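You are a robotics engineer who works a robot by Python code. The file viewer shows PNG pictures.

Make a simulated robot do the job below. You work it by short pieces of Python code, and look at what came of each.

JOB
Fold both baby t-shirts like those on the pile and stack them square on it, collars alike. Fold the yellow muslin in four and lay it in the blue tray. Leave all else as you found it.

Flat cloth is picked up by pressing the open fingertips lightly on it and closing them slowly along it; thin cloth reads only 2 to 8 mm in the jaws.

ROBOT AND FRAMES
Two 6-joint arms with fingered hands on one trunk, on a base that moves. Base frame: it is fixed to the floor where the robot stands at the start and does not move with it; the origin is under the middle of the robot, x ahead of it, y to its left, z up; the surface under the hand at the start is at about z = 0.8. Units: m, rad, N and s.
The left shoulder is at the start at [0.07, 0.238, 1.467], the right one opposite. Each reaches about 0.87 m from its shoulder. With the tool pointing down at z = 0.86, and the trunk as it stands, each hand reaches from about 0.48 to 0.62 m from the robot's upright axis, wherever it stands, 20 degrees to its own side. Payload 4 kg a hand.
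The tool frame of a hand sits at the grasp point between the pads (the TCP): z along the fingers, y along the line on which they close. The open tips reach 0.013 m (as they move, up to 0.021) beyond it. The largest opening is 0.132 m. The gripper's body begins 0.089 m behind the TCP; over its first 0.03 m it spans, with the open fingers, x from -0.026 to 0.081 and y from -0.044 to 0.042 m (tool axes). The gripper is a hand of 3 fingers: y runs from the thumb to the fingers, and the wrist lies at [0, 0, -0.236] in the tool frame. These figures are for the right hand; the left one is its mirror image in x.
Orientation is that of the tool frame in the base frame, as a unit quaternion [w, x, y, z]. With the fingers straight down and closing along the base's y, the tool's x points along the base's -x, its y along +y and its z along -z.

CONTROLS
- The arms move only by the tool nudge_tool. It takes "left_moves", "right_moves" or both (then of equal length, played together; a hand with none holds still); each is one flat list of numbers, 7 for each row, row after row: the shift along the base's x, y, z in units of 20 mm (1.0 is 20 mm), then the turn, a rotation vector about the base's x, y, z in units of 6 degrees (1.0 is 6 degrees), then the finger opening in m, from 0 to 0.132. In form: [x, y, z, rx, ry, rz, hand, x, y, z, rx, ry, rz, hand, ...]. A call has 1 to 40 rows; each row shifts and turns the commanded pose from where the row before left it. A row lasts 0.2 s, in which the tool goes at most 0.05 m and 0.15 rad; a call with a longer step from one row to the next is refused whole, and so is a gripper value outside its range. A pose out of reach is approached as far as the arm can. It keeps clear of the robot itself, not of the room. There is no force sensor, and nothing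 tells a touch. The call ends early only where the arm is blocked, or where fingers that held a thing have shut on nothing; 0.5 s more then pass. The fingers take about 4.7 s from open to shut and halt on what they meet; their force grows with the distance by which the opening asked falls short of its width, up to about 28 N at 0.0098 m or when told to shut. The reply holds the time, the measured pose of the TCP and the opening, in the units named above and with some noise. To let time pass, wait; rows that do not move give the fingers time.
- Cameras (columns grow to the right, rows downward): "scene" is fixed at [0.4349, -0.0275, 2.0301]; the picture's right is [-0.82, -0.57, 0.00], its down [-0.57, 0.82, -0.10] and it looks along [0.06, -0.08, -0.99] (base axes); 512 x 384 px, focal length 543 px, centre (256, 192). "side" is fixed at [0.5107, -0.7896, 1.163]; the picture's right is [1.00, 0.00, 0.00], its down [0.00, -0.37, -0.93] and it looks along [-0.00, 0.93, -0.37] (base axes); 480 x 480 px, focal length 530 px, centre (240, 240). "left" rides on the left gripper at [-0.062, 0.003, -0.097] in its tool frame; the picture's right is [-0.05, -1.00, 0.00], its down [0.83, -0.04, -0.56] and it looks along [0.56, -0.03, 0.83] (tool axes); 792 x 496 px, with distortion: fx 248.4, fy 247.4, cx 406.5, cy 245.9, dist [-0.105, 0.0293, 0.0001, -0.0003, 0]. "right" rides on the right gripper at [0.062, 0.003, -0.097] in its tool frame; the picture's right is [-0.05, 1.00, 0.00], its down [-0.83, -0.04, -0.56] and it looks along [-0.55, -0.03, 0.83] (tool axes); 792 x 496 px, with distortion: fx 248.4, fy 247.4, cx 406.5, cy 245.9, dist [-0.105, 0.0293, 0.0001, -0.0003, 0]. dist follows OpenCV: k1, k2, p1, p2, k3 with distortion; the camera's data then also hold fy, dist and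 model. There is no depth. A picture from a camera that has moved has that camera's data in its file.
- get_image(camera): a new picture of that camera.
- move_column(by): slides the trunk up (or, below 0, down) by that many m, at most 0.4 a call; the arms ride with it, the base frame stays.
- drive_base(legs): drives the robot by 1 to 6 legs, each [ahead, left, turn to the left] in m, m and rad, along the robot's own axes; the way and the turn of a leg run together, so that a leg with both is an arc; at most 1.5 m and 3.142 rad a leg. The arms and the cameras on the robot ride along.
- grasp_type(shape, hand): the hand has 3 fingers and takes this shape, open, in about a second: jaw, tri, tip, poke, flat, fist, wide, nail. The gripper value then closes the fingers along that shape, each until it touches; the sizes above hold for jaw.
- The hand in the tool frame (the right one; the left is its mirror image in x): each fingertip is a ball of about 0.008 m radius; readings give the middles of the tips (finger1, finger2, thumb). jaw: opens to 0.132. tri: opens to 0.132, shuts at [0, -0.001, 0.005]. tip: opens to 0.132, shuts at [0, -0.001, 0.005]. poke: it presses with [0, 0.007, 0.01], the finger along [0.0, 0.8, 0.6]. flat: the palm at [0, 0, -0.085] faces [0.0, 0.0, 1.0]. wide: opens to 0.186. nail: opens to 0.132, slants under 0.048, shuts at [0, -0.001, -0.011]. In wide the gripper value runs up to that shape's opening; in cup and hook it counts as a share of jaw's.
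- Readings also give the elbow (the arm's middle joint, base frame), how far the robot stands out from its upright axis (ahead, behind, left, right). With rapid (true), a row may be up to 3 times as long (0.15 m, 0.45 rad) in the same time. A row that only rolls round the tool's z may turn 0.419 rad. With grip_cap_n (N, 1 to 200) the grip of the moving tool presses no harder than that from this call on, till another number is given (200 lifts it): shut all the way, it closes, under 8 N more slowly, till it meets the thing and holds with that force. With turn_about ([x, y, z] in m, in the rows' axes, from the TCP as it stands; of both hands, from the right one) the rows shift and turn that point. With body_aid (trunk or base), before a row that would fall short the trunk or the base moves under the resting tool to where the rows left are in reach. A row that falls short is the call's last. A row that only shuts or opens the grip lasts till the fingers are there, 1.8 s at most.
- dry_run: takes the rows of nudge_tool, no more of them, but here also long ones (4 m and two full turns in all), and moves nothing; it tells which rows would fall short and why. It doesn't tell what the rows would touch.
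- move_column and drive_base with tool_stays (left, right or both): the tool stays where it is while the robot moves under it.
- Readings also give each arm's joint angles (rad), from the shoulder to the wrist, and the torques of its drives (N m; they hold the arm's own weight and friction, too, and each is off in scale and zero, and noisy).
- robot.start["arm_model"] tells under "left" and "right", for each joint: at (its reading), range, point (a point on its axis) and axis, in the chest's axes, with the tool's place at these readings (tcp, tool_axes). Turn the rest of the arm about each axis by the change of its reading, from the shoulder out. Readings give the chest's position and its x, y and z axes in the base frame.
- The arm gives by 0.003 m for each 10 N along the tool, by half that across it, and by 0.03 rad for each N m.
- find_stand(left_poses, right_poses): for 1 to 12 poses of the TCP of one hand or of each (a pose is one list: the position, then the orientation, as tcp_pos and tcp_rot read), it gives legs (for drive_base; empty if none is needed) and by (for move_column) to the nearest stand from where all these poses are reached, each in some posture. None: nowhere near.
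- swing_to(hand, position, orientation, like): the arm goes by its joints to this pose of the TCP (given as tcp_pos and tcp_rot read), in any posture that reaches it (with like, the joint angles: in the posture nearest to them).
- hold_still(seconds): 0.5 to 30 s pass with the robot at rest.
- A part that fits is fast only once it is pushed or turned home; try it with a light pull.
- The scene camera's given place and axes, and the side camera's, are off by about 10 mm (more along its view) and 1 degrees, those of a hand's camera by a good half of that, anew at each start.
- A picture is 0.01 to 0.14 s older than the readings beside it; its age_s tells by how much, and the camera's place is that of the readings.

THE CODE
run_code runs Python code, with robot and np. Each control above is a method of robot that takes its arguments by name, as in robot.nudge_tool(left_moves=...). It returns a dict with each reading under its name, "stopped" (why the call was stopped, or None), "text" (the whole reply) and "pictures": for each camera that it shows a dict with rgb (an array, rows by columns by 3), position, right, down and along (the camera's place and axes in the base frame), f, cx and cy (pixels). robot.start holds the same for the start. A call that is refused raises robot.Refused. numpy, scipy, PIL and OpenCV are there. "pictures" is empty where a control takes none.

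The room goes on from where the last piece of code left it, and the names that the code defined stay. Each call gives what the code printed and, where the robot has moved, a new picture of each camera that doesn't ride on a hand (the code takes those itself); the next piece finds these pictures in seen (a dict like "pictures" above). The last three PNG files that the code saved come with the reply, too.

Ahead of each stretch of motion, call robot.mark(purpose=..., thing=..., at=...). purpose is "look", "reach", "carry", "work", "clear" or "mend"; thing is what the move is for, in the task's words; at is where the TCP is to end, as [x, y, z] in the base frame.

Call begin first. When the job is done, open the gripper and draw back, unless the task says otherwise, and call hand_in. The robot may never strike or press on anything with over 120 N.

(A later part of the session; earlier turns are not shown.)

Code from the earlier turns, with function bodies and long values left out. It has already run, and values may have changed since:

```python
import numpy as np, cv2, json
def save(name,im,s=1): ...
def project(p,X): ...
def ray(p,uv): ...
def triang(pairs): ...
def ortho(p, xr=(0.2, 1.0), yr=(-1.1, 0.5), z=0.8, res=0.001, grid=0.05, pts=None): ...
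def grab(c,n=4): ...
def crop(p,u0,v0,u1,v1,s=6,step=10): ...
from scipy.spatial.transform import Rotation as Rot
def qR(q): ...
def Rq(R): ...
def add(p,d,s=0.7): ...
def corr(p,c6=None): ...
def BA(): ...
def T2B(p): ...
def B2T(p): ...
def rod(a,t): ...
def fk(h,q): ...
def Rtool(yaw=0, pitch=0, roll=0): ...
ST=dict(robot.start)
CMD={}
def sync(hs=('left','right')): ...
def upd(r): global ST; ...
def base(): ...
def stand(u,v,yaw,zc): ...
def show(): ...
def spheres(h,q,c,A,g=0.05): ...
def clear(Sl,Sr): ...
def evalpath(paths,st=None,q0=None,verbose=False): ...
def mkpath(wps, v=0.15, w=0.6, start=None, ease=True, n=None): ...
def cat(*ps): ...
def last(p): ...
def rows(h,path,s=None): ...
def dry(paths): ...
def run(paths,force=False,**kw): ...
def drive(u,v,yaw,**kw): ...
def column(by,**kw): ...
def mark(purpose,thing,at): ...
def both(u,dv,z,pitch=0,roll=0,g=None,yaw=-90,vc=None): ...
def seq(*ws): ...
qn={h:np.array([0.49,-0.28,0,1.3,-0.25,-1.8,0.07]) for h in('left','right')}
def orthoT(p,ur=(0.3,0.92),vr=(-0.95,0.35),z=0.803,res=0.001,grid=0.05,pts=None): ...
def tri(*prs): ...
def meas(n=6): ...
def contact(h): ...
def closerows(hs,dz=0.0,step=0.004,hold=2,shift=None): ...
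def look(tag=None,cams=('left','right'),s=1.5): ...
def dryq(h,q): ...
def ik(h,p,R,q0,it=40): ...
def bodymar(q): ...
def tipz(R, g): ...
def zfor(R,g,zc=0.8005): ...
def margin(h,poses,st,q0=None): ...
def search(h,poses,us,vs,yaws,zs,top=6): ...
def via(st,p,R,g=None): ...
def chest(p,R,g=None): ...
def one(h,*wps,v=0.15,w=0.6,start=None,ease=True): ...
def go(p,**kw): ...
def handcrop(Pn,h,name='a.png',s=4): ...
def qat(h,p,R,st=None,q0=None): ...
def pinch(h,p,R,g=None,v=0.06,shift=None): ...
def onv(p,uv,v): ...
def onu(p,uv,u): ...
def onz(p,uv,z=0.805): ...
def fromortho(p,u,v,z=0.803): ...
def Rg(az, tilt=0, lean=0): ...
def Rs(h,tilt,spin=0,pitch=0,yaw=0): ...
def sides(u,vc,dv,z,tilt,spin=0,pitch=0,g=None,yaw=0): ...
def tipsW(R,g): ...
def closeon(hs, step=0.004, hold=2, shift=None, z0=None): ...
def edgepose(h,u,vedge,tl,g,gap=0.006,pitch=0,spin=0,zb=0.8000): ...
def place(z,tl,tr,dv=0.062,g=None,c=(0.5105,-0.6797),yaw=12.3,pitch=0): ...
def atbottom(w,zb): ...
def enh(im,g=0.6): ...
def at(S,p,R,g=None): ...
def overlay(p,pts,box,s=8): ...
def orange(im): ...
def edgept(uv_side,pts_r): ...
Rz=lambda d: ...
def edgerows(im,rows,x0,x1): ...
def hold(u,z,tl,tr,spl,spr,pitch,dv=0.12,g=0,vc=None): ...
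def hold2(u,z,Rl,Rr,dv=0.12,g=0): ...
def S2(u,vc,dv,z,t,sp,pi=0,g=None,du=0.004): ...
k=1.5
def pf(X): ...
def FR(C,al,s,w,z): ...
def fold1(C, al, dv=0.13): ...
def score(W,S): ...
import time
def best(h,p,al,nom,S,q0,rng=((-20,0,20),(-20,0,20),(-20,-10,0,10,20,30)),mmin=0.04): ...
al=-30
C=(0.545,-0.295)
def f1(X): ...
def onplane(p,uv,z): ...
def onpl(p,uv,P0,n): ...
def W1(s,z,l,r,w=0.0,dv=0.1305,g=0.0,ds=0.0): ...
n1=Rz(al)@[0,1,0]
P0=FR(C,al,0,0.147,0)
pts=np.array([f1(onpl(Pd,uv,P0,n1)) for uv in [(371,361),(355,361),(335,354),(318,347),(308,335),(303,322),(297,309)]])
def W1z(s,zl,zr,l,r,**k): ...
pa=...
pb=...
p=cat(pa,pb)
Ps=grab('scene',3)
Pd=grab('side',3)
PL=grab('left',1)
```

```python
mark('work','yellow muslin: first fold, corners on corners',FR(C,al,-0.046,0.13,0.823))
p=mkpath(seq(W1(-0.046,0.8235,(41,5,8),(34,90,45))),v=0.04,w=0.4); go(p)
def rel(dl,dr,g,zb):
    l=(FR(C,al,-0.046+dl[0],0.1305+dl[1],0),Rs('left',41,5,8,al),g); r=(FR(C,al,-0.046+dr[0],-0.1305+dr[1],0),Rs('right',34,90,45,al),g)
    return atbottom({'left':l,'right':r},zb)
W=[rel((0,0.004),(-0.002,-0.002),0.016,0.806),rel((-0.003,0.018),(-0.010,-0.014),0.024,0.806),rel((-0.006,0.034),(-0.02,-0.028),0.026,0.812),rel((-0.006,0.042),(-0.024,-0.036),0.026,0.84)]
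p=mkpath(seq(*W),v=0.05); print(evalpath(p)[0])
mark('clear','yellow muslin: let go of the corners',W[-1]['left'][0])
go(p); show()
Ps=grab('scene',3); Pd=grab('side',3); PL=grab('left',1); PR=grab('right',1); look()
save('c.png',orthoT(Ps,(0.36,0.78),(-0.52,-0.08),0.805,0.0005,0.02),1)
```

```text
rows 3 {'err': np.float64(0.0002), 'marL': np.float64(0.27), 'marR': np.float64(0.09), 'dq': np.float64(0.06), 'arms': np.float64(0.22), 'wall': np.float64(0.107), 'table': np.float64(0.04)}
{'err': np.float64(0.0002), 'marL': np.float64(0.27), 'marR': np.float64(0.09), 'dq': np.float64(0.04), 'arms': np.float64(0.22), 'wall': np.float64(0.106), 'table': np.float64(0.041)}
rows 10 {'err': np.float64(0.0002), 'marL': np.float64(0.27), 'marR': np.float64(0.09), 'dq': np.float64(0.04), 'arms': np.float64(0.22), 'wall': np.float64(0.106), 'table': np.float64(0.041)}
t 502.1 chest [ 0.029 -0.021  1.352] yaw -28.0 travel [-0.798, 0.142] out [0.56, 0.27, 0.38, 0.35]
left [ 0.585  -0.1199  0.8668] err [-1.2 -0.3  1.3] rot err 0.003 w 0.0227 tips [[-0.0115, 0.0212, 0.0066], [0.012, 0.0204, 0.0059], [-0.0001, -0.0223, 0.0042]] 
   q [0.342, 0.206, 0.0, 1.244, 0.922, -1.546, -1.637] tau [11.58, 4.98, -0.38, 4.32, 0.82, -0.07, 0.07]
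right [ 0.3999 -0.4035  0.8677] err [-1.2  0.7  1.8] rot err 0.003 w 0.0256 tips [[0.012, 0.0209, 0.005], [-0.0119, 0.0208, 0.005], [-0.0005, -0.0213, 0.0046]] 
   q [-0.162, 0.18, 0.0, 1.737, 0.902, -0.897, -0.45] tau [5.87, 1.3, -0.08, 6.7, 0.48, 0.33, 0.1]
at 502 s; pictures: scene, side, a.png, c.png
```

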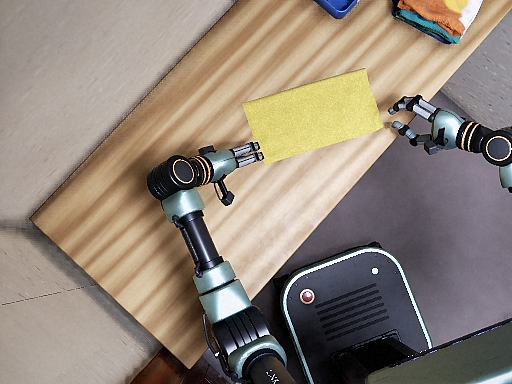

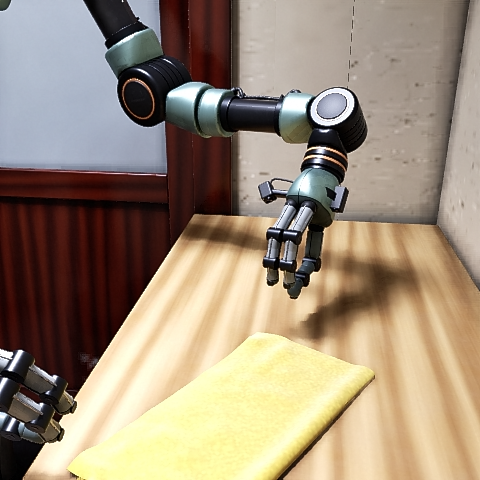

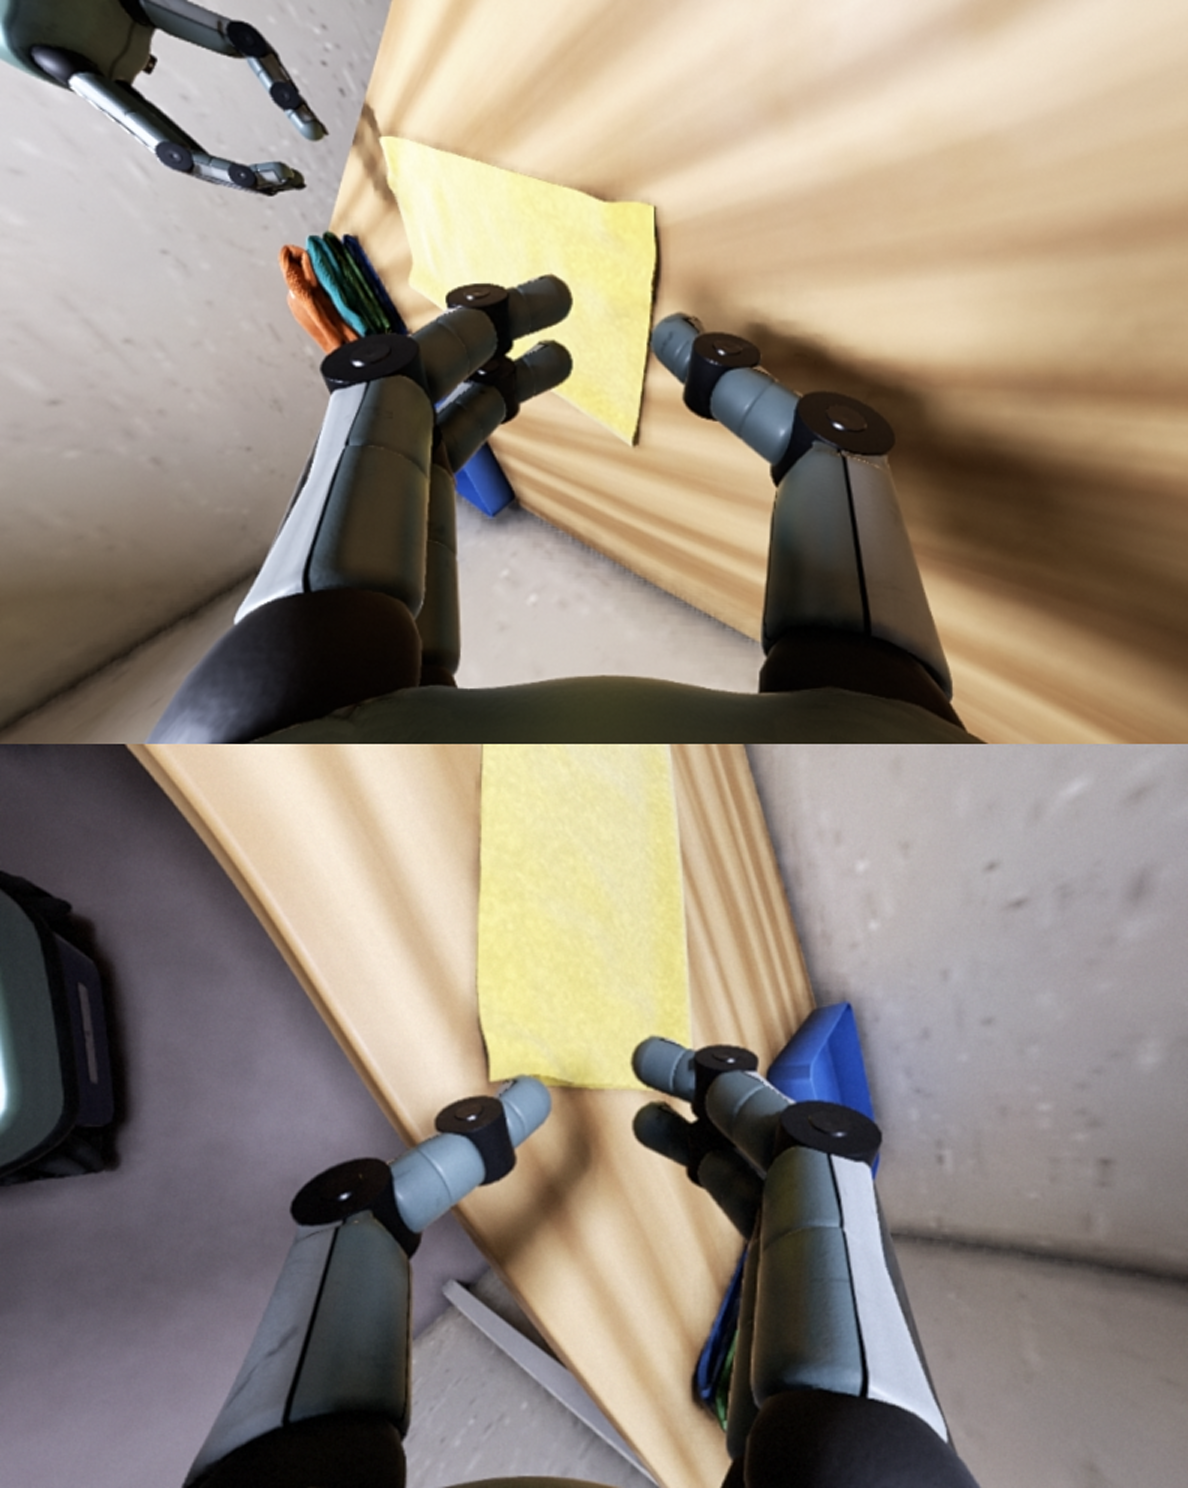

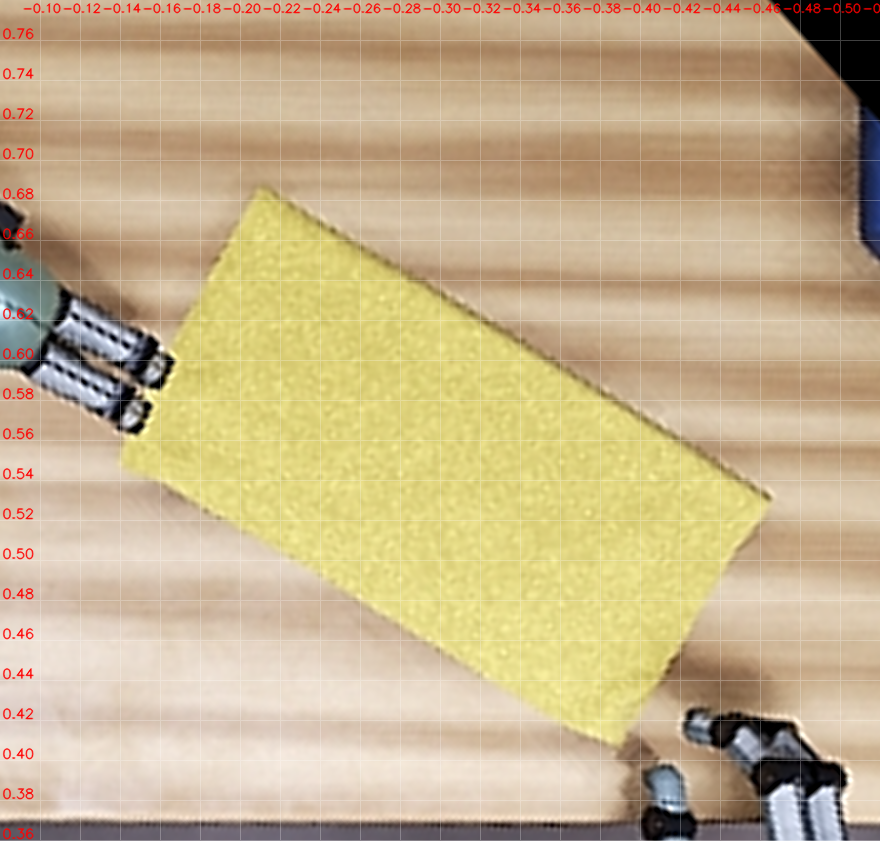

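```python
PL=grab('left',4); PR=grab('right',4); Pd=grab('side',6); Ps=grab('scene',8)
def stretch(im,lo=150):
    a=im.astype(float); g=a[...,2]; b=cv2.GaussianBlur(g,(0,0),3); 
    return np.clip((a-lo)*255/(255-lo),0,255).astype(np.uint8)
save('a.png',np.hstack([crop(PL,360,110,480,310,5,20),crop(PR,300,100,460,300,5,20)]),1)
save('b.png',crop(Pd,50,320,390,480,4,20),1)
for n_,uv in dict(FL=(0.687,-0.211),FR=(0.531,-0.465),NL=(0.547,-0.140),NR=(0.407,-0.387)).items(): print(n_,f1([*uv,0.805]))
```

```text
FL [0.081  0.1437 0.805 ]
FR [ 0.0729 -0.1542  0.805 ]
NL [-0.0758  0.1352  0.805 ]
NR [-0.0735 -0.1487  0.805 ]
at 502 s; pictures: a.png, b.png
```

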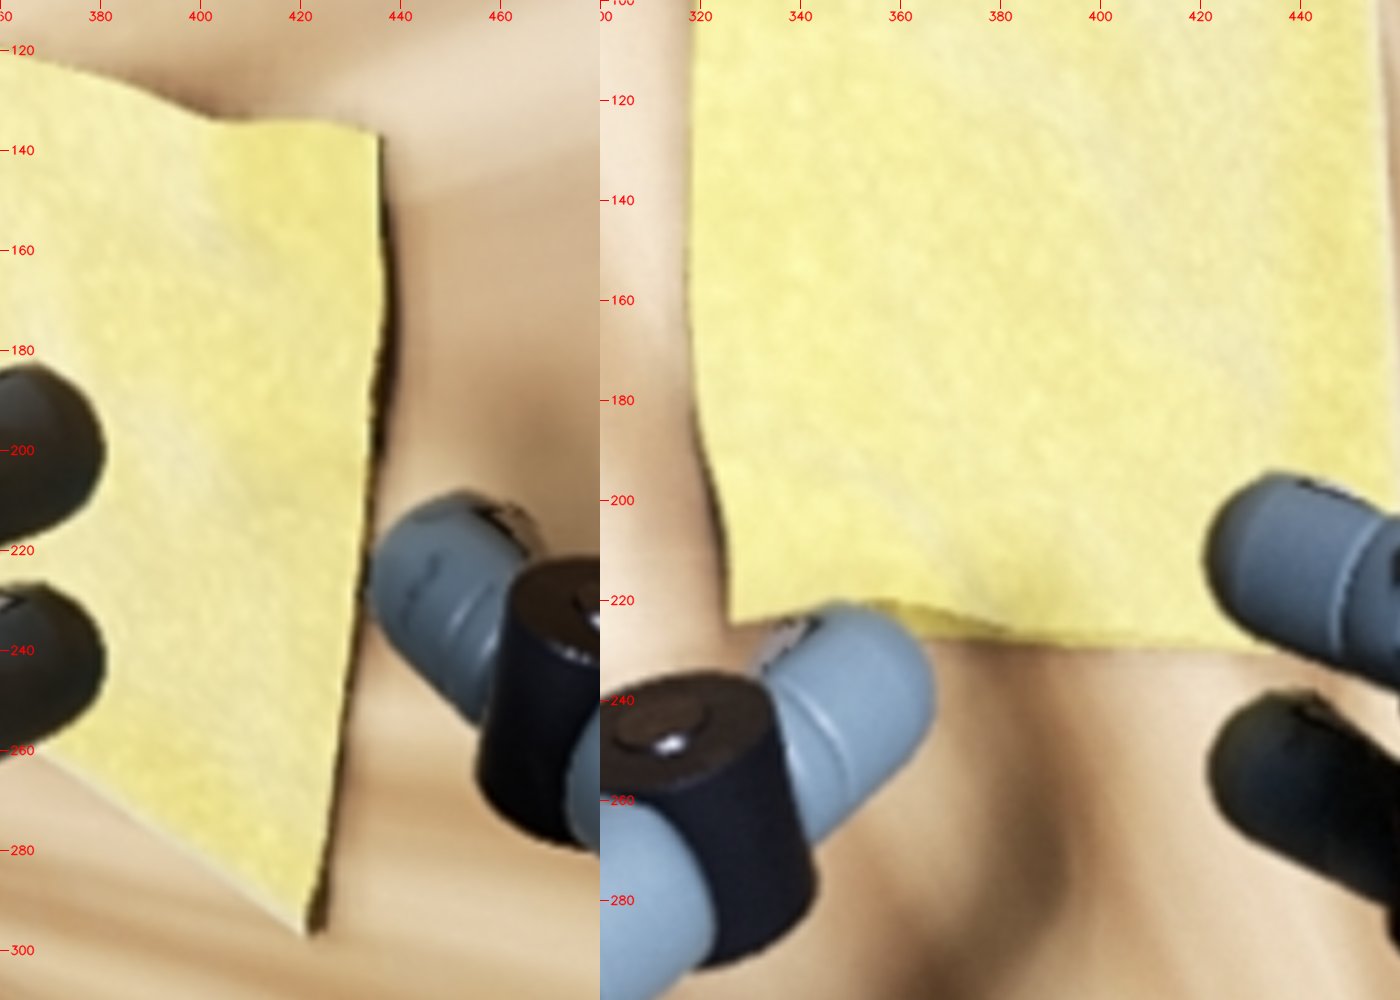

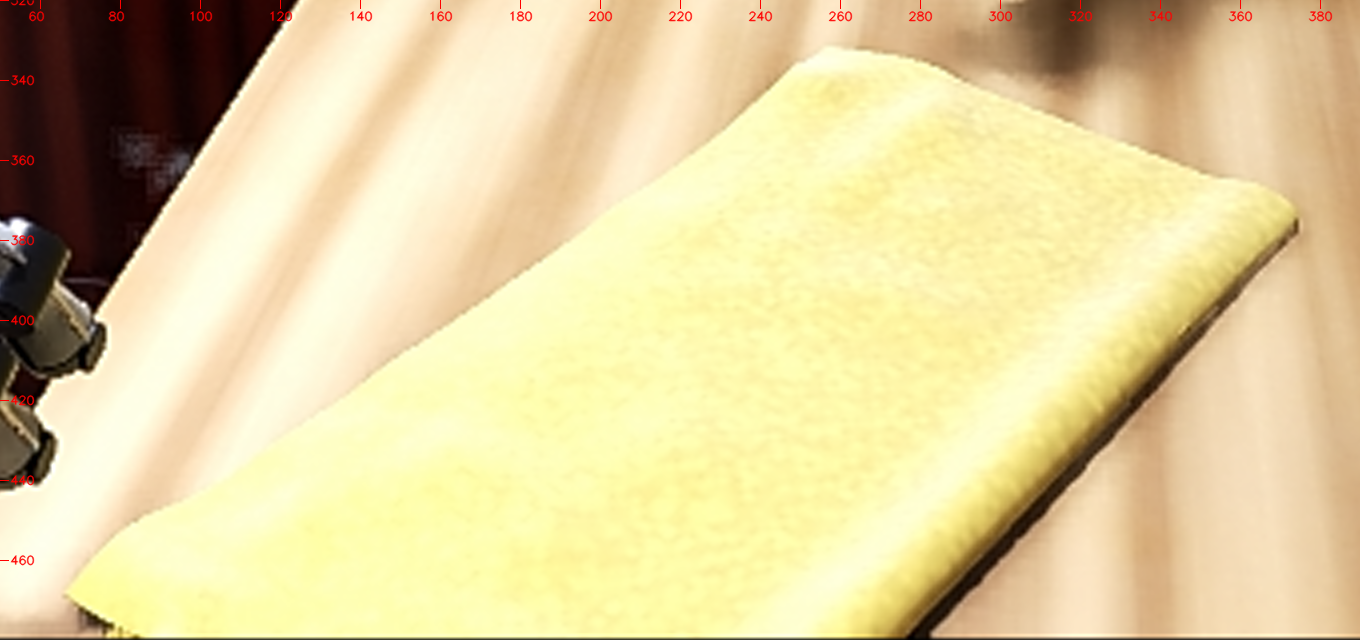

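```python
al2=59.5; C2=(0.543,-0.301)
def f2(X): return np.round(Rz(al2).T@(np.array(X)-[C2[0],C2[1],0]),4)
for n_,uv in dict(FL=(0.687,-0.211),FR=(0.531,-0.465),NL=(0.547,-0.140),NR=(0.407,-0.387)).items(): print(n_,f2([*uv,0.805]))
def W2(s,z,l,r,wl=0.046,wr=-0.066,g=0.0,dsl=-0.008): return {'left':(FR(C2,al2,s+dsl,wl,z),Rs('left',*l,al2),g),'right':(FR(C2,al2,s,wr,z),Rs('right',*r,al2),g)}
def ok(w,S):
    r,q=evalpath({h:[w[h]] for h in w},S,qn)
    return float(round(min(r['marL'],r['marR'],q['left'][3]-0.4,q['right'][3]-0.4)-10*r['err'],2)),float(r['marL']),float(r['marR']),float(r['arms']),float(r['wall'])
res=[]
for yaw in (0,10,20,30):
    a=np.radians(yaw); umax=0.35-(0.243*np.cos(a)+0.185*np.sin(a))
    for zc in (1.352,1.42):
        b=[]
        for u in (-0.09,-0.04,0.01):
            for v in (-0.58,-0.52,-0.46):
                for l,r in [((22,90,10),(10,0,25)),((32,90,14),(10,0,35))]:
                    b.append((ok(W2(-0.126,0.815,l,r,g=0.024),stand(u,v,yaw,zc)),u,v,l,r))
        b.sort(reverse=True); print('start',yaw,zc,b[0],b[1][0:3])
        b=[]
        for u in (umax,umax-0.04):
            for v in (-0.48,-0.42,-0.36,-0.30):
                b.append((ok(W2(0.126,0.828,(22,90,-35),(35,185,22),dsl=0.008),stand(u,v,yaw,zc)),round(float(u),3),v))
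        b.sort(reverse=True); print('  final',b[:3])
```

```text
FL [ 0.1506 -0.0784  0.805 ]
FR [-0.1474 -0.0729  0.805 ]
NL [0.1408 0.0783 0.805 ]
NR [-0.1431  0.0735  0.805 ]
start 0 1.352 ((-0.14, -0.14, -0.12, 0.059, 0.033), -0.04, -0.58, (32, 90, 14), (10, 0, 35)) ((-0.32, -0.32, -0.09, 0.051, 0.093), -0.04, -0.52)
  final [((-0.45, 0.23, 0.03, 0.078, 0.124), 0.107, -0.3), ((-0.72, 0.25, 0.06, 0.083, 0.152), 0.067, -0.3), ((-0.73, 0.38, -0.04, 0.091, 0.134), 0.107, -0.36)]
start 0 1.42 ((-0.22, -0.18, -0.11, 0.059, 0.033), 0.01, -0.58, (32, 90, 14), (10, 0, 35)) ((-0.35, -0.35, -0.12, 0.051, 0.093), 0.01, -0.52)
  final [((-0.8, 0.22, 0.03, 0.089, 0.151), 0.107, -0.3), ((-1.06, 0.26, 0.06, 0.1, 0.178), 0.067, -0.3), ((-1.08, 0.35, -0.04, 0.108, 0.16), 0.107, -0.36)]
start 10 1.352 ((-0.22, -0.22, 0.07, 0.059, 0.049), -0.09, -0.58, (32, 90, 14), (10, 0, 35)) ((-0.29, -0.29, -0.06, 0.051, 0.049), -0.04, -0.58)
  final [((-0.22, 0.1, 0.19, 0.069, 0.115), 0.079, -0.3), ((-0.4, 0.23, 0.12, 0.08, 0.124), 0.079, -0.36), ((-0.53, 0.15, 0.22, 0.07, 0.142), 0.039, -0.3)]
start 10 1.42 ((-0.22, -0.21, 0.06, 0.059, 0.049), -0.04, -0.58, (32, 90, 14), (10, 0, 35)) ((-0.28, -0.28, -0.11, 0.059, 0.049), 0.01, -0.58)
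  final [((-0.57, 0.14, 0.18, 0.076, 0.142), 0.079, -0.3), ((-0.74, 0.26, 0.11, 0.092, 0.15), 0.079, -0.36), ((-1.05, 0.39, 0.05, 0.113, 0.16), 0.079, -0.42)]
start 20 1.352 ((-0.53, -0.31, 0.15, 0.076, 0.071), -0.09, -0.58, (32, 90, 14), (10, 0, 35)) ((-0.68, -0.27, 0.15, 0.066, 0.071), -0.09, -0.58)
  final [((-0.28, 0.15, 0.29, 0.069, 0.108), 0.058, -0.36), ((-0.54, 0.16, 0.3, 0.079, 0.14), 0.018, -0.36), ((-0.57, 0.03, 0.0, 0.066, 0.093), 0.058, -0.3)]
start 20 1.42 ((-0.27, -0.24, 0.17, 0.058, 0.071), -0.09, -0.58, (32, 90, 14), (10, 0, 35)) ((-0.32, -0.32, 0.09, 0.059, 0.071), -0.04, -0.58)
  final [((-0.67, 0.04, 0.35, 0.087, 0.163), 0.018, -0.3), ((-0.73, 0.22, 0.2, 0.094, 0.148), 0.058, -0.42), ((-0.82, 0.13, 0.29, 0.097, 0.164), 0.018, -0.36)]
start 30 1.352 ((-1.54, -0.29, 0.28, 0.131, 0.1), -0.09, -0.58, (32, 90, 14), (10, 0, 35)) ((-1.72, -0.36, 0.19, 0.136, 0.1), -0.04, -0.58)
  final [((-0.43, -0.08, 0.44, 0.104, 0.079), 0.047, -0.3), ((-0.45, -0.0, 0.27, 0.101, 0.086), 0.047, -0.36), ((-0.51, 0.18, 0.29, 0.1, 0.125), 0.047, -0.48)]
start 30 1.42 ((-0.8, -0.25, 0.29, 0.096, 0.1), -0.09, -0.58, (32, 90, 14), (10, 0, 35)) ((-0.95, -0.32, 0.2, 0.1, 0.1), -0.04, -0.58)
  final [((-0.84, 0.17, 0.28, 0.116, 0.146), 0.047, -0.48), ((-1.01, -0.08, 0.05, 0.112, 0.105), 0.047, -0.3), ((-1.03, 0.09, 0.36, 0.124, 0.165), 0.007, -0.42)]
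at 502 s; pictures: none, as the robot has not moved
```

```python
for h in('left','right'): print(h,[ (j.get('range')) for j in robot.start['arm_model'][h]['joints']] if 'joints' in robot.start['arm_model'][h] else robot.start['arm_model'][h])
w=W2(-0.126,0.815,(32,90,14),(10,0,35),g=0.024)
for S in [stand(-0.09,-0.58,10,1.352),stand(-0.04,-0.58,0,1.352)]:
    for h in w: print(h,qat(h,w[h][0],w[h][1],S,qn[h]))
w=W2(0.126,0.828,(22,90,-35),(35,185,22),dsl=0.008)
for S in [stand(0.079,-0.30,10,1.30),stand(0.058,-0.36,20,1.30)]:
    for h in w: print(h,qat(h,w[h][0],w[h][1],S,qn[h]))
```

```text
left {'at': [0.39706, -0.19548, 0.0, 1.57499, -0.19565, -1.97048, 1.56992], 'range': [[-1.15192, 2.96706], [-0.40143, 2.56563], [0.0, 0.0], [0.03491, 2.51327], [-2.86234, 2.86234], [-2.00713, 2.00713], [-3.00197, 3.00197]], 'point': [[0.0666, 0.1685, 0.0005], [0.0666, 0.2383, 0.0005], [0.1033, 0.2195, -0.0864], [0.2164, 0.1759, -0.2775], [0.3208, 0.1702, -0.2649], [0.5181, 0.1704, -0.1806], [0.5183, 0.1703, -0.2356]], 'axis': [[0.0, -1.0, 0.0004], [0.9213, 0.0002, 0.3889], [0.0, 0.0, 0.0], [-0.0755, -0.9809, 0.1794], [-0.9196, -0.001, -0.3927], [0.0008, -1.0, 0.0005], [-0.004, 0.0005, 1.0]], 'slides': [False, False, False, False, False, False, False], 'tcp': [0.519, 0.1702, -0.417], 'tool_axes': [[-1.0, -0.0001, -0.004], [-0.0001, 1.0, -0.0005], [0.004, -0.0005, -1.0]]}
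right {'at': [0.0946, 0.13998, 0.0, 1.923, 0.15411, -2.01114, -1.51791], 'range': [[-1.15192, 2.96706], [-0.40143, 2.56563], [0.0, 0.0], [0.03491, 2.51327], [-2.86234, 2.86234], [-2.00713, 2.00713], [-3.00197, 3.00197]], 'point': [[0.0666, -0.1673, 0.0007], [0.0666, -0.2371, 0.0007], [0.0758, -0.2505, -0.0941], [0.1271, -0.2819, -0.3123], [0.231, -0.281, -0.2955], [0.4243, -0.2706, -0.2031], [0.4246, -0.2706, -0.2581]], 'axis': [[0.0, -1.0, 0.0004], [-0.9953, 0.0, -0.0968], [0.0, 0.0, 0.0], [-0.0135, -0.9902, 0.1392], [0.9012, 0.0483, 0.4308], [0.0531, -0.9986, 0.0007], [0.005, -0.0004, -1.0]], 'slides': [False, False, False, False, False, False, False], 'tcp': [0.4255, -0.2707, -0.4394], 'tool_axes': [[-1.0, -0.0003, -0.005], [-0.0003, 1.0, -0.0004], [0.005, -0.0004, -1.0]]}
left (array([ 0.03, -0.28,  0.  ,  1.52, -0.06, -0.98,  0.74]), 0.0, -0.22)
right (array([ 0.77, -0.22,  0.  ,  0.4 ,  0.49, -0.9 , -2.62]), 0.0, 0.07)
left (array([-0.23, -0.11,  0.  ,  1.81,  0.02, -0.99,  0.9 ]), 0.0002, -0.14)
right (array([ 0.7 , -0.4 ,  0.  ,  0.44,  0.33, -0.92, -2.61]), 0.0001, -0.12)
left (array([ 0.34, -0.08,  0.  ,  1.31,  0.63, -1.68,  1.08]), 0.0002, 0.08)
right (array([ 1.04, -0.1 ,  0.  ,  0.11,  0.63, -1.41,  0.58]), 0.0125, 0.07)
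left (array([ 0.62, -0.15,  0.  ,  0.86,  0.58, -1.62,  0.9 ]), 0.0, 0.11)
right (array([ 1.07, -0.01,  0.  ,  0.05,  0.71, -1.34,  0.61]), 0.0073, 0.01)
at 502 s; pictures: none, as the robot has not moved
```

```python
def umaxf(yaw): a=np.radians(abs(yaw)); return 0.35-(0.243*np.cos(a)+0.185*np.sin(a))
def vminf(yaw): a=np.radians(abs(yaw)); return -0.895+max(0.305*np.cos(a)+0.0*np.sin(a),0.26*np.sin(a)+0.2*np.cos(a))
def pinchR(az,lean,g=0.024,dz=0.004):
    # tilt so that the lower finger stands dz above the thumb
    for t in np.arange(0,40,0.5):
        R=Rg(az,t,lean); T=tipsW(R,g)
        if T[:2,2].min()-T[2,2]>=dz: return R,t
    return R,t
def sc(w,S,q0=qn):
    r,q=evalpath({h:[w[h]] for h in w},S,q0)
    return min(r['marL'],r['marR'],q['left'][3]-0.35,q['right'][3]-0.35,(r['arms']-0.012)*4,(r['wall']-0.02)*4)-10*r['err'],r,q
rng=np.random.default_rng(0)
def opt(f,x0,lo,hi,n=350,sig=0.15):
    x=np.array(x0,float); lo=np.array(lo,float); hi=np.array(hi,float); fx=f(x)
    for i in range(n):
        s=sig*(1-0.85*i/n); m=rng.random(len(x))<0.5
        y=np.clip(x+m*rng.normal(size=len(x))*s*(hi-lo),lo,hi); fy=f(y)
        if fy>fx: x,fx=y,fy
    return x,fx
def St(x): return stand(min(x[0],umaxf(x[2])),max(x[1],vminf(x[2])),x[2],x[3])
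def wstart(x,spL,spR):
    return {'left':(FR(C2,al2,-0.132,0.050,0.815),pinchR(al2-90+spL,x[4])[0],0.024),'right':(FR(C2,al2,-0.126,-0.064,0.815),pinchR(al2+90-spR,x[5],dz=0.008)[0],0.024)}
t0=time.time()
for spL,spR in [(90,0),(50,0),(0,0),(50,40)]:
    f=lambda x: min(sc(wstart(x,spL,spR),St(x))[0],0.05)-0.002*(abs(x[4])+abs(x[5]))
    x,fx=opt(f,[-0.08,-0.58,15,1.38,-25,-30],[-0.12,-0.6,-10,1.25,-45,-45],[0.1,-0.4,35,1.49,45,45],n=300)
    print(spL,spR,np.round(x,3),round(fx,3),{k_:float(v) for k_,v in sc(wstart(x,spL,spR),St(x))[1].items()},time.time()-t0)
```

```text
90 0 [-3.1000e-02 -6.0000e-01 -1.3220e+00  1.2500e+00 -3.5400e-01 -3.3384e+01] -0.178 {'err': 0.0001, 'marL': -0.11, 'marR': -0.08, 'dq': 0.0, 'arms': 0.029, 'wall': 0.021, 'table': 0.033} 7.413492679595947
50 0 [-6.0000e-03 -5.9700e-01  1.0121e+01  1.3710e+00 -3.5918e+01 -2.4107e+01] -0.112 {'err': 0.0002, 'marL': 0.01, 'marR': 0.01, 'dq': 0.0, 'arms': 0.056, 'wall': 0.034, 'table': 0.047} 12.152408123016357
0 0 [-2.0000e-03 -6.0000e-01  2.6847e+01  1.3930e+00 -3.4394e+01 -2.8600e-01] -0.019 {'err': 0.0001, 'marL': 0.06, 'marR': 0.11, 'dq': 0.0, 'arms': 0.052, 'wall': 0.071, 'table': 0.049} 16.59431505203247
50 40 [ -0.096  -0.6    10.626   1.378 -27.88  -30.697] -0.088 {'err': 0.0001, 'marL': 0.03, 'marR': 0.03, 'dq': 0.0, 'arms': 0.047, 'wall': 0.035, 'table': 0.039} 21.271090745925903
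at 502 s; pictures: none, as the robot has not moved
```

```python
def wfin(x,s=0.125): return W2(s,0.828,(x[4],185,x[5]),(x[6],185,x[7]),wl=0.05,wr=-0.064,dsl=0.0)
for zc in (1.352,1.32,1.28):
  for s in (0.125,):
    f=lambda x: min(sc(wfin(x,s),St(x))[0],0.06)-0.002*(abs(x[4]-42)+abs(x[6]-42)+0.7*abs(x[5]-15)+0.7*abs(x[7]-5))
    x,fx=opt(f,[0.06,-0.40,25,zc,42,10,35,25],[-0.05,-0.6,5,zc,25,-25,25,-10],[0.11,-0.25,35,zc,55,40,55,45],n=400)
    print(zc,s,np.round(x,3).tolist(),round(fx,3),{k_:float(v) for k_,v in sc(wfin(x,s),St(x))[1].items()})
for zc in (1.352,1.32,1.28):
    f=lambda x: min(sc(wstart(x,0,0),St(x))[0],0.02)-0.002*(1.5*abs(x[4])+abs(x[5]))
    x,fx=opt(f,[-0.03,-0.59,25,zc,-30,0],[-0.12,-0.6,-10,zc,-45,-45],[0.1,-0.4,35,zc,45,45],n=300)
    print(zc,np.round(x,3).tolist(),round(fx,3),{k_:float(v) for k_,v in sc(wstart(x,0,0),St(x))[1].items()})
```

```text
1.352 0.125 [0.087, -0.422, 31.659, 1.352, 42.128, -24.435, 27.938, 22.88] -0.05 {'err': 0.0001, 'marL': 0.06, 'marR': 0.39, 'dq': 0.0, 'arms': 0.077, 'wall': 0.104, 'table': 0.044}
1.32 0.125 [0.064, -0.529, 35.0, 1.32, 42.323, -1.21, 25.0, 28.942] -0.032 {'err': 0.0001, 'marL': 0.06, 'marR': 0.31, 'dq': 0.0, 'arms': 0.077, 'wall': 0.123, 'table': 0.059}
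1.28 0.125 [0.081, -0.527, 35.0, 1.28, 41.914, -4.945, 30.593, 27.417] -0.023 {'err': 0.0001, 'marL': 0.06, 'marR': 0.34, 'dq': 0.0, 'arms': 0.077, 'wall': 0.1, 'table': 0.059}
1.352 [-0.045, -0.593, 25.0, 1.352, -29.418, 0.0] -0.068 {'err': 0.0001, 'marL': 0.03, 'marR': 0.17, 'dq': 0.0, 'arms': 0.05, 'wall': 0.072, 'table': 0.054}
1.32 [-0.025, -0.6, 19.079, 1.32, -26.261, -0.152] -0.059 {'err': 0.0, 'marL': 0.02, 'marR': 0.04, 'dq': 0.0, 'arms': 0.05, 'wall': 0.049, 'table': 0.056}
1.28 [-0.04, -0.584, 15.116, 1.28, -23.15, 0.0] -0.06 {'err': 0.0001, 'marL': 0.01, 'marR': 0.01, 'dq': 0.0, 'arms': 0.049, 'wall': 0.055, 'table': 0.059}
at 502 s; pictures: none, as the robot has not moved
```

```python
def fj(x,s):
    S=St(x)
    a=sc(wstart([0,0,0,0,x[8],x[9]],0,0),S)[0]; b=sc(wfin(x,s),S)[0]
    return min(a,b,0.02)-0.001*(abs(x[4]-42)+abs(x[6]-42)+0.7*abs(x[5]-15)+0.7*abs(x[7]-5)+2*abs(x[8])+1.5*abs(x[9]))
for s in (0.125,0.085):
    x,fx=opt(lambda x:fj(x,s),[0.02,-0.58,30,1.32,42,0,28,30,-35,0],[-0.05,-0.6,15,1.24,25,-25,22,-10,-42,-30],[0.11,-0.4,40,1.42,55,40,55,45,0,30],n=600)
    S=St(x)
    print(s,np.round(x,3).tolist(),round(fx,3),'\n  ',{k_:float(v) for k_,v in sc(wstart([0,0,0,0,x[8],x[9]],0,0),S)[1].items()},'\n  ',{k_:float(v) for k_,v in sc(wfin(x,s),S)[1].items()})
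```

```text
0.125 [0.052, -0.596, 27.294, 1.247, 41.736, 15.299, 22.731, 42.935, -42.0, -15.869] -0.185 
   {'err': 0.0001, 'marL': -0.03, 'marR': -0.03, 'dq': 0.0, 'arms': 0.055, 'wall': 0.075, 'table': 0.04} 
   {'err': 0.0001, 'marL': 0.21, 'marR': 0.11, 'dq': 0.0, 'arms': 0.077, 'wall': 0.075, 'table': 0.053}
0.085 [0.107, -0.588, 26.821, 1.269, 44.007, 8.128, 37.947, 31.156, -35.42, 0.448] -0.216 
   {'err': 0.0, 'marL': -0.11, 'marR': -0.09, 'dq': 0.0, 'arms': 0.052, 'wall': 0.082, 'table': 0.047} 
   {'err': 0.0285, 'marL': 0.17, 'marR': 0.17, 'dq': 0.0, 'arms': 0.075, 'wall': 0.082, 'table': 0.056}
at 502 s; pictures: none, as the robot has not moved
```

```python
h2=Rz(al2)@[1,0,0]
def S12(x,D):
    u2=umaxf(x[2]); u1=u2-D*h2[0]; v1=max(x[1],vminf(x[2]))
    return stand(u1,v1,x[2],x[3]),stand(u2,v1+D*h2[1],x[2],x[3]),(u1,v1,u2,v1+D*h2[1])
def fj(x,D):
    S1,S2_,_=S12(x,D)
    a=sc(wstart([0,0,0,0,x[8],x[9]],0,0),S1)[0]; b=sc(wfin(x,0.125),S2_)[0]
    return min(a,b,0.02)-0.001*(abs(x[4]-42)+abs(x[6]-42)+0.7*abs(x[5]-15)+0.7*abs(x[7]-5)+2*abs(x[8])+1.5*abs(x[9]))
for D in (0.13,0.17):
    x,fx=opt(lambda x:fj(x,D),[0.02,-0.595,27,1.31,42,0,27,30,-32,0],[-0.05,-0.6,15,1.24,25,-25,22,-10,-42,-30],[0.11,-0.5,40,1.40,55,40,55,45,0,30],n=600,sig=0.1)
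    S1,S2_,uv=S12(x,D)
    print(D,np.round(x,3).tolist(),np.round(uv,3),round(fx,3),'\n  ',{k_:float(v) for k_,v in sc(wstart([0,0,0,0,x[8],x[9]],0,0),S1)[1].items()},'\n  ',{k_:float(v) for k_,v in sc(wfin(x,0.125),S2_)[1].items()})
```

```text
0.13 [0.006, -0.6, 22.736, 1.283, 42.054, 9.555, 22.323, 25.908, -34.449, -0.03] [-0.012 -0.6    0.054 -0.488] -0.087 
   {'err': 0.0, 'marL': 0.02, 'marR': 0.02, 'dq': 0.0, 'arms': 0.052, 'wall': 0.058, 'table': 0.049} 
   {'err': 0.0002, 'marL': 0.03, 'marR': 0.13, 'dq': 0.0, 'arms': 0.077, 'wall': 0.126, 'table': 0.058}
0.17 [0.014, -0.6, 19.44, 1.281, 41.907, 4.097, 22.388, 22.051, -27.843, -0.016] [-0.027 -0.6    0.059 -0.454] -0.075 
   {'err': 0.0, 'marL': 0.02, 'marR': 0.02, 'dq': 0.0, 'arms': 0.05, 'wall': 0.05, 'table': 0.055} 
   {'err': 0.0001, 'marL': 0.03, 'marR': 0.11, 'dq': 0.0, 'arms': 0.077, 'wall': 0.119, 'table': 0.059}
at 502 s; pictures: none, as the robot has not moved
```

```python
zc=1.32
SA=stand(-0.03,-0.585,20,zc); SB=stand(0.05,-0.48,30,zc)
RL0,tl=pinchR(al2-90,-27); RR0,tr=pinchR(al2+90,0,dz=0.008); print(tl,tr)
def rsang(h,R):
    from scipy.optimize import least_squares
    r=least_squares(lambda x:Rot.from_matrix(Rs(h,*x,al2)@R.T).as_rotvec(),[20,0,0]); return np.round(r.x,1)
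print(rsang('left',RL0),rsang('right',RR0))
k2=dict(wl=0.05,wr=-0.064,dsl=0.0)
A=[{'left':(FR(C2,al2,-0.126,0.05,0.815),RL0,0.0),'right':(FR(C2,al2,-0.126,-0.064,0.815),RR0,0.0)},
   W2(-0.108,0.845,(30,15,-22),(24,15,4),**k2),W2(-0.065,0.888,(40,48,-16),(34,48,10),**k2),W2(0.0,0.93,(44,90,-8),(36,90,20),**k2)]
B=[A[-1],W2(0.05,0.895,(44,130,-4),(33,130,23),**k2),W2(0.095,0.857,(43,165,-4),(30,165,25),**k2),W2(0.125,0.83,(42,185,-4),(28,185,26),**k2)]
r,q=evalpath(seq(*A),SA,qn,verbose=True); r,q=evalpath(seq(*B),SB,q,verbose=True)
```

```text
16.5 13.0
[ 16.5  -0.  -27. ] [13.  0. -0.]
0 [0.    0.    0.    0.    0.063 0.    0.065 0.066 0.056] [ 0.43 -0.19  0.    1.13  0.36 -1.68 -0.7 ] [ 0.78 -0.23  0.    0.62  0.03 -1.53 -2.09]
1 [0.    0.001 0.283 0.    0.149 0.314 0.072 0.066 0.081] [ 0.28 -0.14  0.    1.41  0.49 -1.59 -0.44] [ 0.99 -0.17  0.    0.31  0.3  -1.47 -1.92]
2 [0.    0.079 0.562 0.027 0.178 0.556 0.065 0.066 0.118] [ 0.26 -0.06  0.    1.54  0.63 -1.5   0.12] [ 0.98 -0.14  0.    0.43  0.49 -1.6  -1.36]
3 [0.    0.201 0.691 0.046 0.167 0.695 0.074 0.066 0.158] [ 0.35  0.04  0.    1.53  0.69 -1.44  0.81] [ 1.03 -0.16  0.    0.43  0.59 -1.53 -0.67]
0 [ 0.05  -0.326  0.     0.     0.166  0.     0.107  0.129  0.142] [ 0.07 -0.4   0.    1.8   0.24 -1.59  0.58] [ 0.49  0.15  0.    1.33  0.87 -1.84 -0.46]
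1 [ 0.    -0.232  0.677  0.     0.316  0.57   0.082  0.12   0.124] [ 0.17 -0.34  0.    1.61  0.35 -1.43  1.25] [ 0.58  0.07  0.    1.1   0.75 -1.66  0.11]
2 [ 0.    -0.078  0.586  0.     0.292  0.487  0.078  0.113  0.087] [ 0.29 -0.23  0.    1.36  0.46 -1.31  1.84] [ 0.71  0.02  0.    0.78  0.68 -1.44  0.59]
3 [0.    0.008 0.301 0.    0.233 0.515 0.077 0.109 0.061] [ 0.39 -0.17  0.    1.15  0.52 -1.22  2.14] [ 0.94 -0.02  0.    0.27  0.7  -1.17  0.77]
at 502 s; pictures: none, as the robot has not moved
```

```python
for zc in (1.32,1.30):
  for uA,vA,yw in [(-0.03,-0.59,20),(-0.02,-0.59,22)]:
    SA=stand(uA,vA,yw,zc); D=0.115; SB=stand(uA+D*h2[0],vA+D*h2[1],yw,zc)
    A=[{'left':(FR(C2,al2,-0.126,0.05,0.815),RL0,0.0),'right':(FR(C2,al2,-0.126,-0.064,0.815),RR0,0.0)},
       W2(-0.122,0.85,(30,18,-26),(22,18,8),**k2),W2(-0.113,0.89,(40,50,-22),(28,50,16),**k2),W2(-0.10,0.922,(44,82,-18),(30,82,22),**k2)]
    B=[W2(-0.10+D,0.922,(44,82,-18),(30,82,22),**k2),W2(0.035,0.885,(44,125,-10),(30,125,22),**k2),W2(0.058,0.852,(43,165,-4),(30,165,20),**k2),W2(0.07,0.83,(42,185,0),(30,185,20),**k2)]
    r,q=evalpath(seq(*A),SA,qn); r2,q2=evalpath(seq(*B),SB,q)
    print(zc,uA,yw,{k_:float(v) for k_,v in r.items()},'\n   ',{k_:float(v) for k_,v in r2.items()},np.round(q['right'],2),np.round(q2['right'],2))
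```

```text
1.32 -0.03 20 {'err': 0.0001, 'marL': 0.01, 'marR': 0.06, 'dq': 0.57, 'arms': 0.065, 'wall': 0.061, 'table': 0.056} 
    {'err': 0.037, 'marL': 0.01, 'marR': 0.01, 'dq': 0.66, 'arms': 0.069, 'wall': 0.139, 'table': 0.061} [ 0.71 -0.12  0.    0.99  0.56 -1.71 -0.78] [ 1.08 -0.14  0.    0.04  0.57 -1.19  0.8 ]
1.32 -0.02 22 {'err': 0.0001, 'marL': -0.03, 'marR': 0.05, 'dq': 0.57, 'arms': 0.065, 'wall': 0.066, 'table': 0.056} 
    {'err': 0.0193, 'marL': -0.03, 'marR': 0.17, 'dq': 0.67, 'arms': 0.069, 'wall': 0.125, 'table': 0.061} [ 0.64 -0.09  0.    1.11  0.58 -1.74 -0.74] [ 0.88 -0.12  0.    0.43  0.54 -1.35  0.89]
1.3 -0.03 20 {'err': 0.0001, 'marL': 0.0, 'marR': 0.05, 'dq': 0.58, 'arms': 0.065, 'wall': 0.061, 'table': 0.056} 
    {'err': 0.0258, 'marL': 0.01, 'marR': 0.16, 'dq': 0.67, 'arms': 0.069, 'wall': 0.131, 'table': 0.061} [ 0.72 -0.12  0.    1.04  0.56 -1.76 -0.75] [ 0.91 -0.15  0.    0.43  0.51 -1.38  0.91]
1.3 -0.02 22 {'err': 0.0001, 'marL': -0.04, 'marR': 0.04, 'dq': 0.57, 'arms': 0.065, 'wall': 0.066, 'table': 0.056} 
    {'err': 0.0122, 'marL': -0.03, 'marR': 0.07, 'dq': 0.67, 'arms': 0.069, 'wall': 0.124, 'table': 0.061} [ 0.65 -0.09  0.    1.16  0.58 -1.79 -0.71] [ 1.07 -0.12  0.    0.11  0.59 -1.24  0.81]
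at 502 s; pictures: none, as the robot has not moved
```

```python
def plan2(x):
    yw,zc,D,lean,tR,pR,pL,du=x
    u2=umaxf(yw)-du; u1=u2-D*h2[0]; v1=max(-0.595,vminf(yw))
    SA=stand(u1,v1,yw,zc); SB=stand(u2,v1+D*h2[1],yw,zc)
    A=[{'left':(FR(C2,al2,-0.126,0.05,0.815),pinchR(al2-90,lean)[0],0.024),'right':(FR(C2,al2,-0.126,-0.064,0.815),RR0,0.024)},
       W2(-0.112,0.885,(44,70,-18),(28,70,pR-4),**k2)]
    B=[W2(0.097,0.83,(42,185,pL),(tR,185,pR),**k2)]
    return SA,SB,A,B,(u1,v1,u2,v1+D*h2[1])
def f3(x):
    SA,SB,A,B,_=plan2(x)
    m=min([sc(w,SA)[0] for w in A]+[sc(w,SB)[0] for w in B]+[0.02])
    return m-0.001*(abs(x[4]-42)+0.5*abs(x[5]-5)+0.3*abs(x[6]-15)+2*abs(x[3]))
x,fx=opt(f3,[21,1.29,0.15,-30,25,26,0,0],[14,1.22,0.10,-40,20,0,-25,0],[32,1.38,0.15,0,45,42,25,0.05],n=450,sig=0.12)
SA,SB,A,B,uv=plan2(x); print(np.round(x,3).tolist(),fx,np.round(uv,3))
for w,S in [(A[0],SA),(A[1],SA),(B[0],SB)]: m,r,q=sc(w,S); print(round(m,3),{k_:float(v) for k_,v in r.items()},np.round(q['right'],2))
```

```text
[18.059, 1.263, 0.15, -24.81, 25.096, 24.416, 3.246, 0.022] -0.06075738286963436 [-0.036 -0.595  0.04  -0.466]
0.019 {'err': 0.0001, 'marL': 0.02, 'marR': 0.02, 'dq': 0.0, 'arms': 0.049, 'wall': 0.051, 'table': 0.058} [ 0.84 -0.29  0.    0.69  0.01 -1.66 -2.07]
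0.049 {'err': 0.0001, 'marL': 0.05, 'marR': 0.12, 'dq': 0.0, 'arms': 0.068, 'wall': 0.051, 'table': 0.093} [ 0.74 -0.16  0.    1.01  0.48 -1.76 -0.96]
0.019 {'err': 0.0001, 'marL': 0.02, 'marR': 0.12, 'dq': 0.0, 'arms': 0.077, 'wall': 0.129, 'table': 0.061} [ 0.95 -0.2   0.    0.44  0.5  -1.33  0.89]
at 502 s; pictures: none, as the robot has not moved
```

```python
def obst(paths,st=None,q0=None):
    c,A=st or base(); q={h:np.array(ST[h+'_joint angles']) for h in('left','right')} if q0 is None else dict(q0); mp=mt=9
    for h in paths:
        for p_,R,g in paths[h]:
            q[h],e,m=ik(h,A.T@(p_-c),A.T@R,q[h],it=60); S=spheres(h,q[h],c,A,g)
            X=(S[:,:3]-[0.506,-0.690,0.85])@Rz(12.5); d=np.linalg.norm(np.maximum(np.abs(X)-[0.09,0.085,0.05],0),axis=1)-S[:,3]; mp=min(mp,d.min())
            X=np.abs(S[:,:3]-[0.7445,-0.625,0.825])
            for hw,ax in ((0.095,0),(0.1165,1)):
                Y=X.copy(); Y[:,ax]=np.abs(Y[:,ax]-hw); H=np.array([0.0965,0.118,0.025]); H[ax]=0.002
                mt=min(mt,(np.linalg.norm(np.maximum(Y-H,0),axis=1)-S[:,3]).min())
    return dict(pile=round(float(mp),3),tray=round(float(mt),3))
zc=1.27; SA=stand(-0.036,-0.588,18,zc)
RL0,tl=pinchR(al2-90,-25,g=0.032); print(tl)
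pre={'left':(FR(C2,al2,-0.126,0.056,0.858),RL0,0.032),'right':(FR(C2,al2,-0.126,-0.064,0.858),RR0,0.026)}
print(sc(pre,SA)[1],obst({h:[pre[h]] for h in pre},SA,qn))
wv={h:via(SA,*pre[h]) for h in pre}; print(wv['left'][0],wv['right'][0])
mid={h:(CMD[h][0]*0.6+wv[h][0]*0.4+[0,0,0.012],Rot.from_rotvec(0.4*Rot.from_matrix(wv[h][1]@CMD[h][1].T).as_rotvec()).as_matrix()@CMD[h][1],None) for h in wv}
p=mkpath(seq(mid,wv),v=0.15,w=0.7); print(len(p['left']),evalpath(p)[0],obst(p),dry(p))
```

```text
13.0
{'err': np.float64(0.0), 'marL': np.float64(-0.0), 'marR': np.float64(0.01), 'dq': np.float64(0.0), 'arms': np.float64(0.049), 'wall': np.float64(0.058), 'table': np.float64(0.101)} {'pile': 0.082, 'tray': 0.087}
[ 0.49847778 -0.21080517  0.93889105] [ 0.52647604 -0.32748706  0.93873202]
17 {'err': np.float64(0.0001), 'marL': np.float64(-0.0), 'marR': np.float64(0.01), 'dq': np.float64(0.11), 'arms': np.float64(0.049), 'wall': np.float64(0.107), 'table': np.float64(0.087)} {'pile': 0.161, 'tray': 0.202} every row is in reach
left fingertips at the last pose, as now bent (base frame): [[0.461, -0.289, 0.944], [0.482, -0.287, 0.934], [0.463, -0.248, 0.931]]
right fingertips at the last pose, as now bent (base frame): [[0.468, -0.367, 0.94], [0.492, -0.364, 0.94], [0.485, -0.407, 0.931]]
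at 502 s; pictures: scene, side
```

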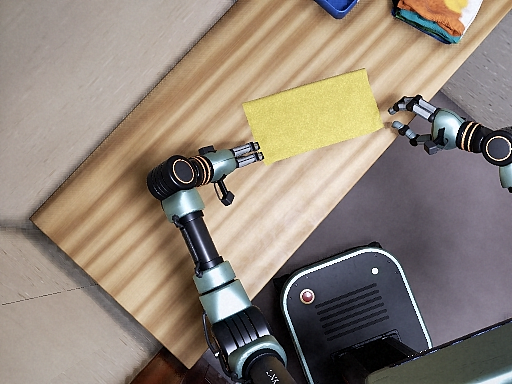

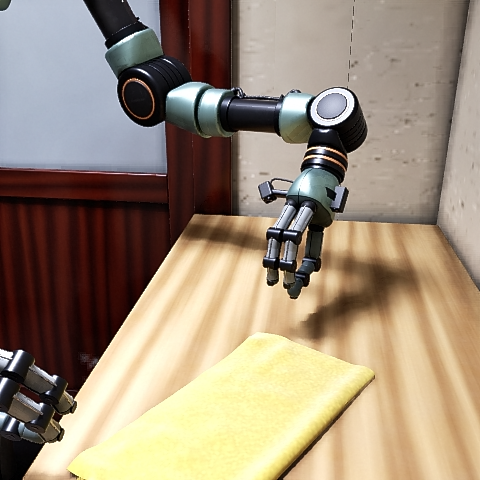

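```python
mark('reach','yellow muslin: both corners of one end, for the second fold',FR(C2,al2,-0.126,0.05,0.815))
go(p)
r=drive(-0.036,-0.585,18); print(r['stopped'])
r=column(1.27-base()[0][2]); show()
Ps=grab('scene',4); Pd=grab('side',3); PL=grab('left',3); PR=grab('right',3); look()
print(f2(CMD['left'][0]),f2(CMD['right'][0]))
```

```text
rows 17 {'err': np.float64(0.0001), 'marL': np.float64(-0.0), 'marR': np.float64(0.01), 'dq': np.float64(0.11), 'arms': np.float64(0.049), 'wall': np.float64(0.107), 'table': np.float64(0.087)}
None
t 511.2 chest [-0.033 -0.583  1.27 ] yaw 18.1 travel [-0.716, 0.224] out [0.67, 0.27, 0.3, 0.31]
left [ 0.4279 -0.3786  0.8596] err [0. 0. 0.] rot err 0.000 w 0.0325 tips [[-0.0123, 0.0247, 0.0051], [0.0113, 0.0245, 0.0046], [0.0, -0.0255, 0.0043]] 
   q [0.443, -0.208, 0.0, 1.438, 0.319, -1.997, -0.579] tau [11.75, -4.2, -0.21, 3.87, 0.38, -0.01, -0.09]
right [ 0.531  -0.4397  0.8594] err [0. 0. 0.] rot err 0.000 w 0.0258 tips [[0.012, 0.0209, 0.005], [-0.0119, 0.0208, 0.005], [-0.0005, -0.0213, 0.0046]] 
   q [0.782, -0.302, 0.0, 0.916, -0.012, -1.831, -2.07] tau [15.81, -4.35, -0.35, 5.54, 0.19, -0.08, 0.06]
[-0.1253  0.0597  0.8596] [-0.1256 -0.06    0.8594]
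at 511 s; pictures: scene, side, a.png
```

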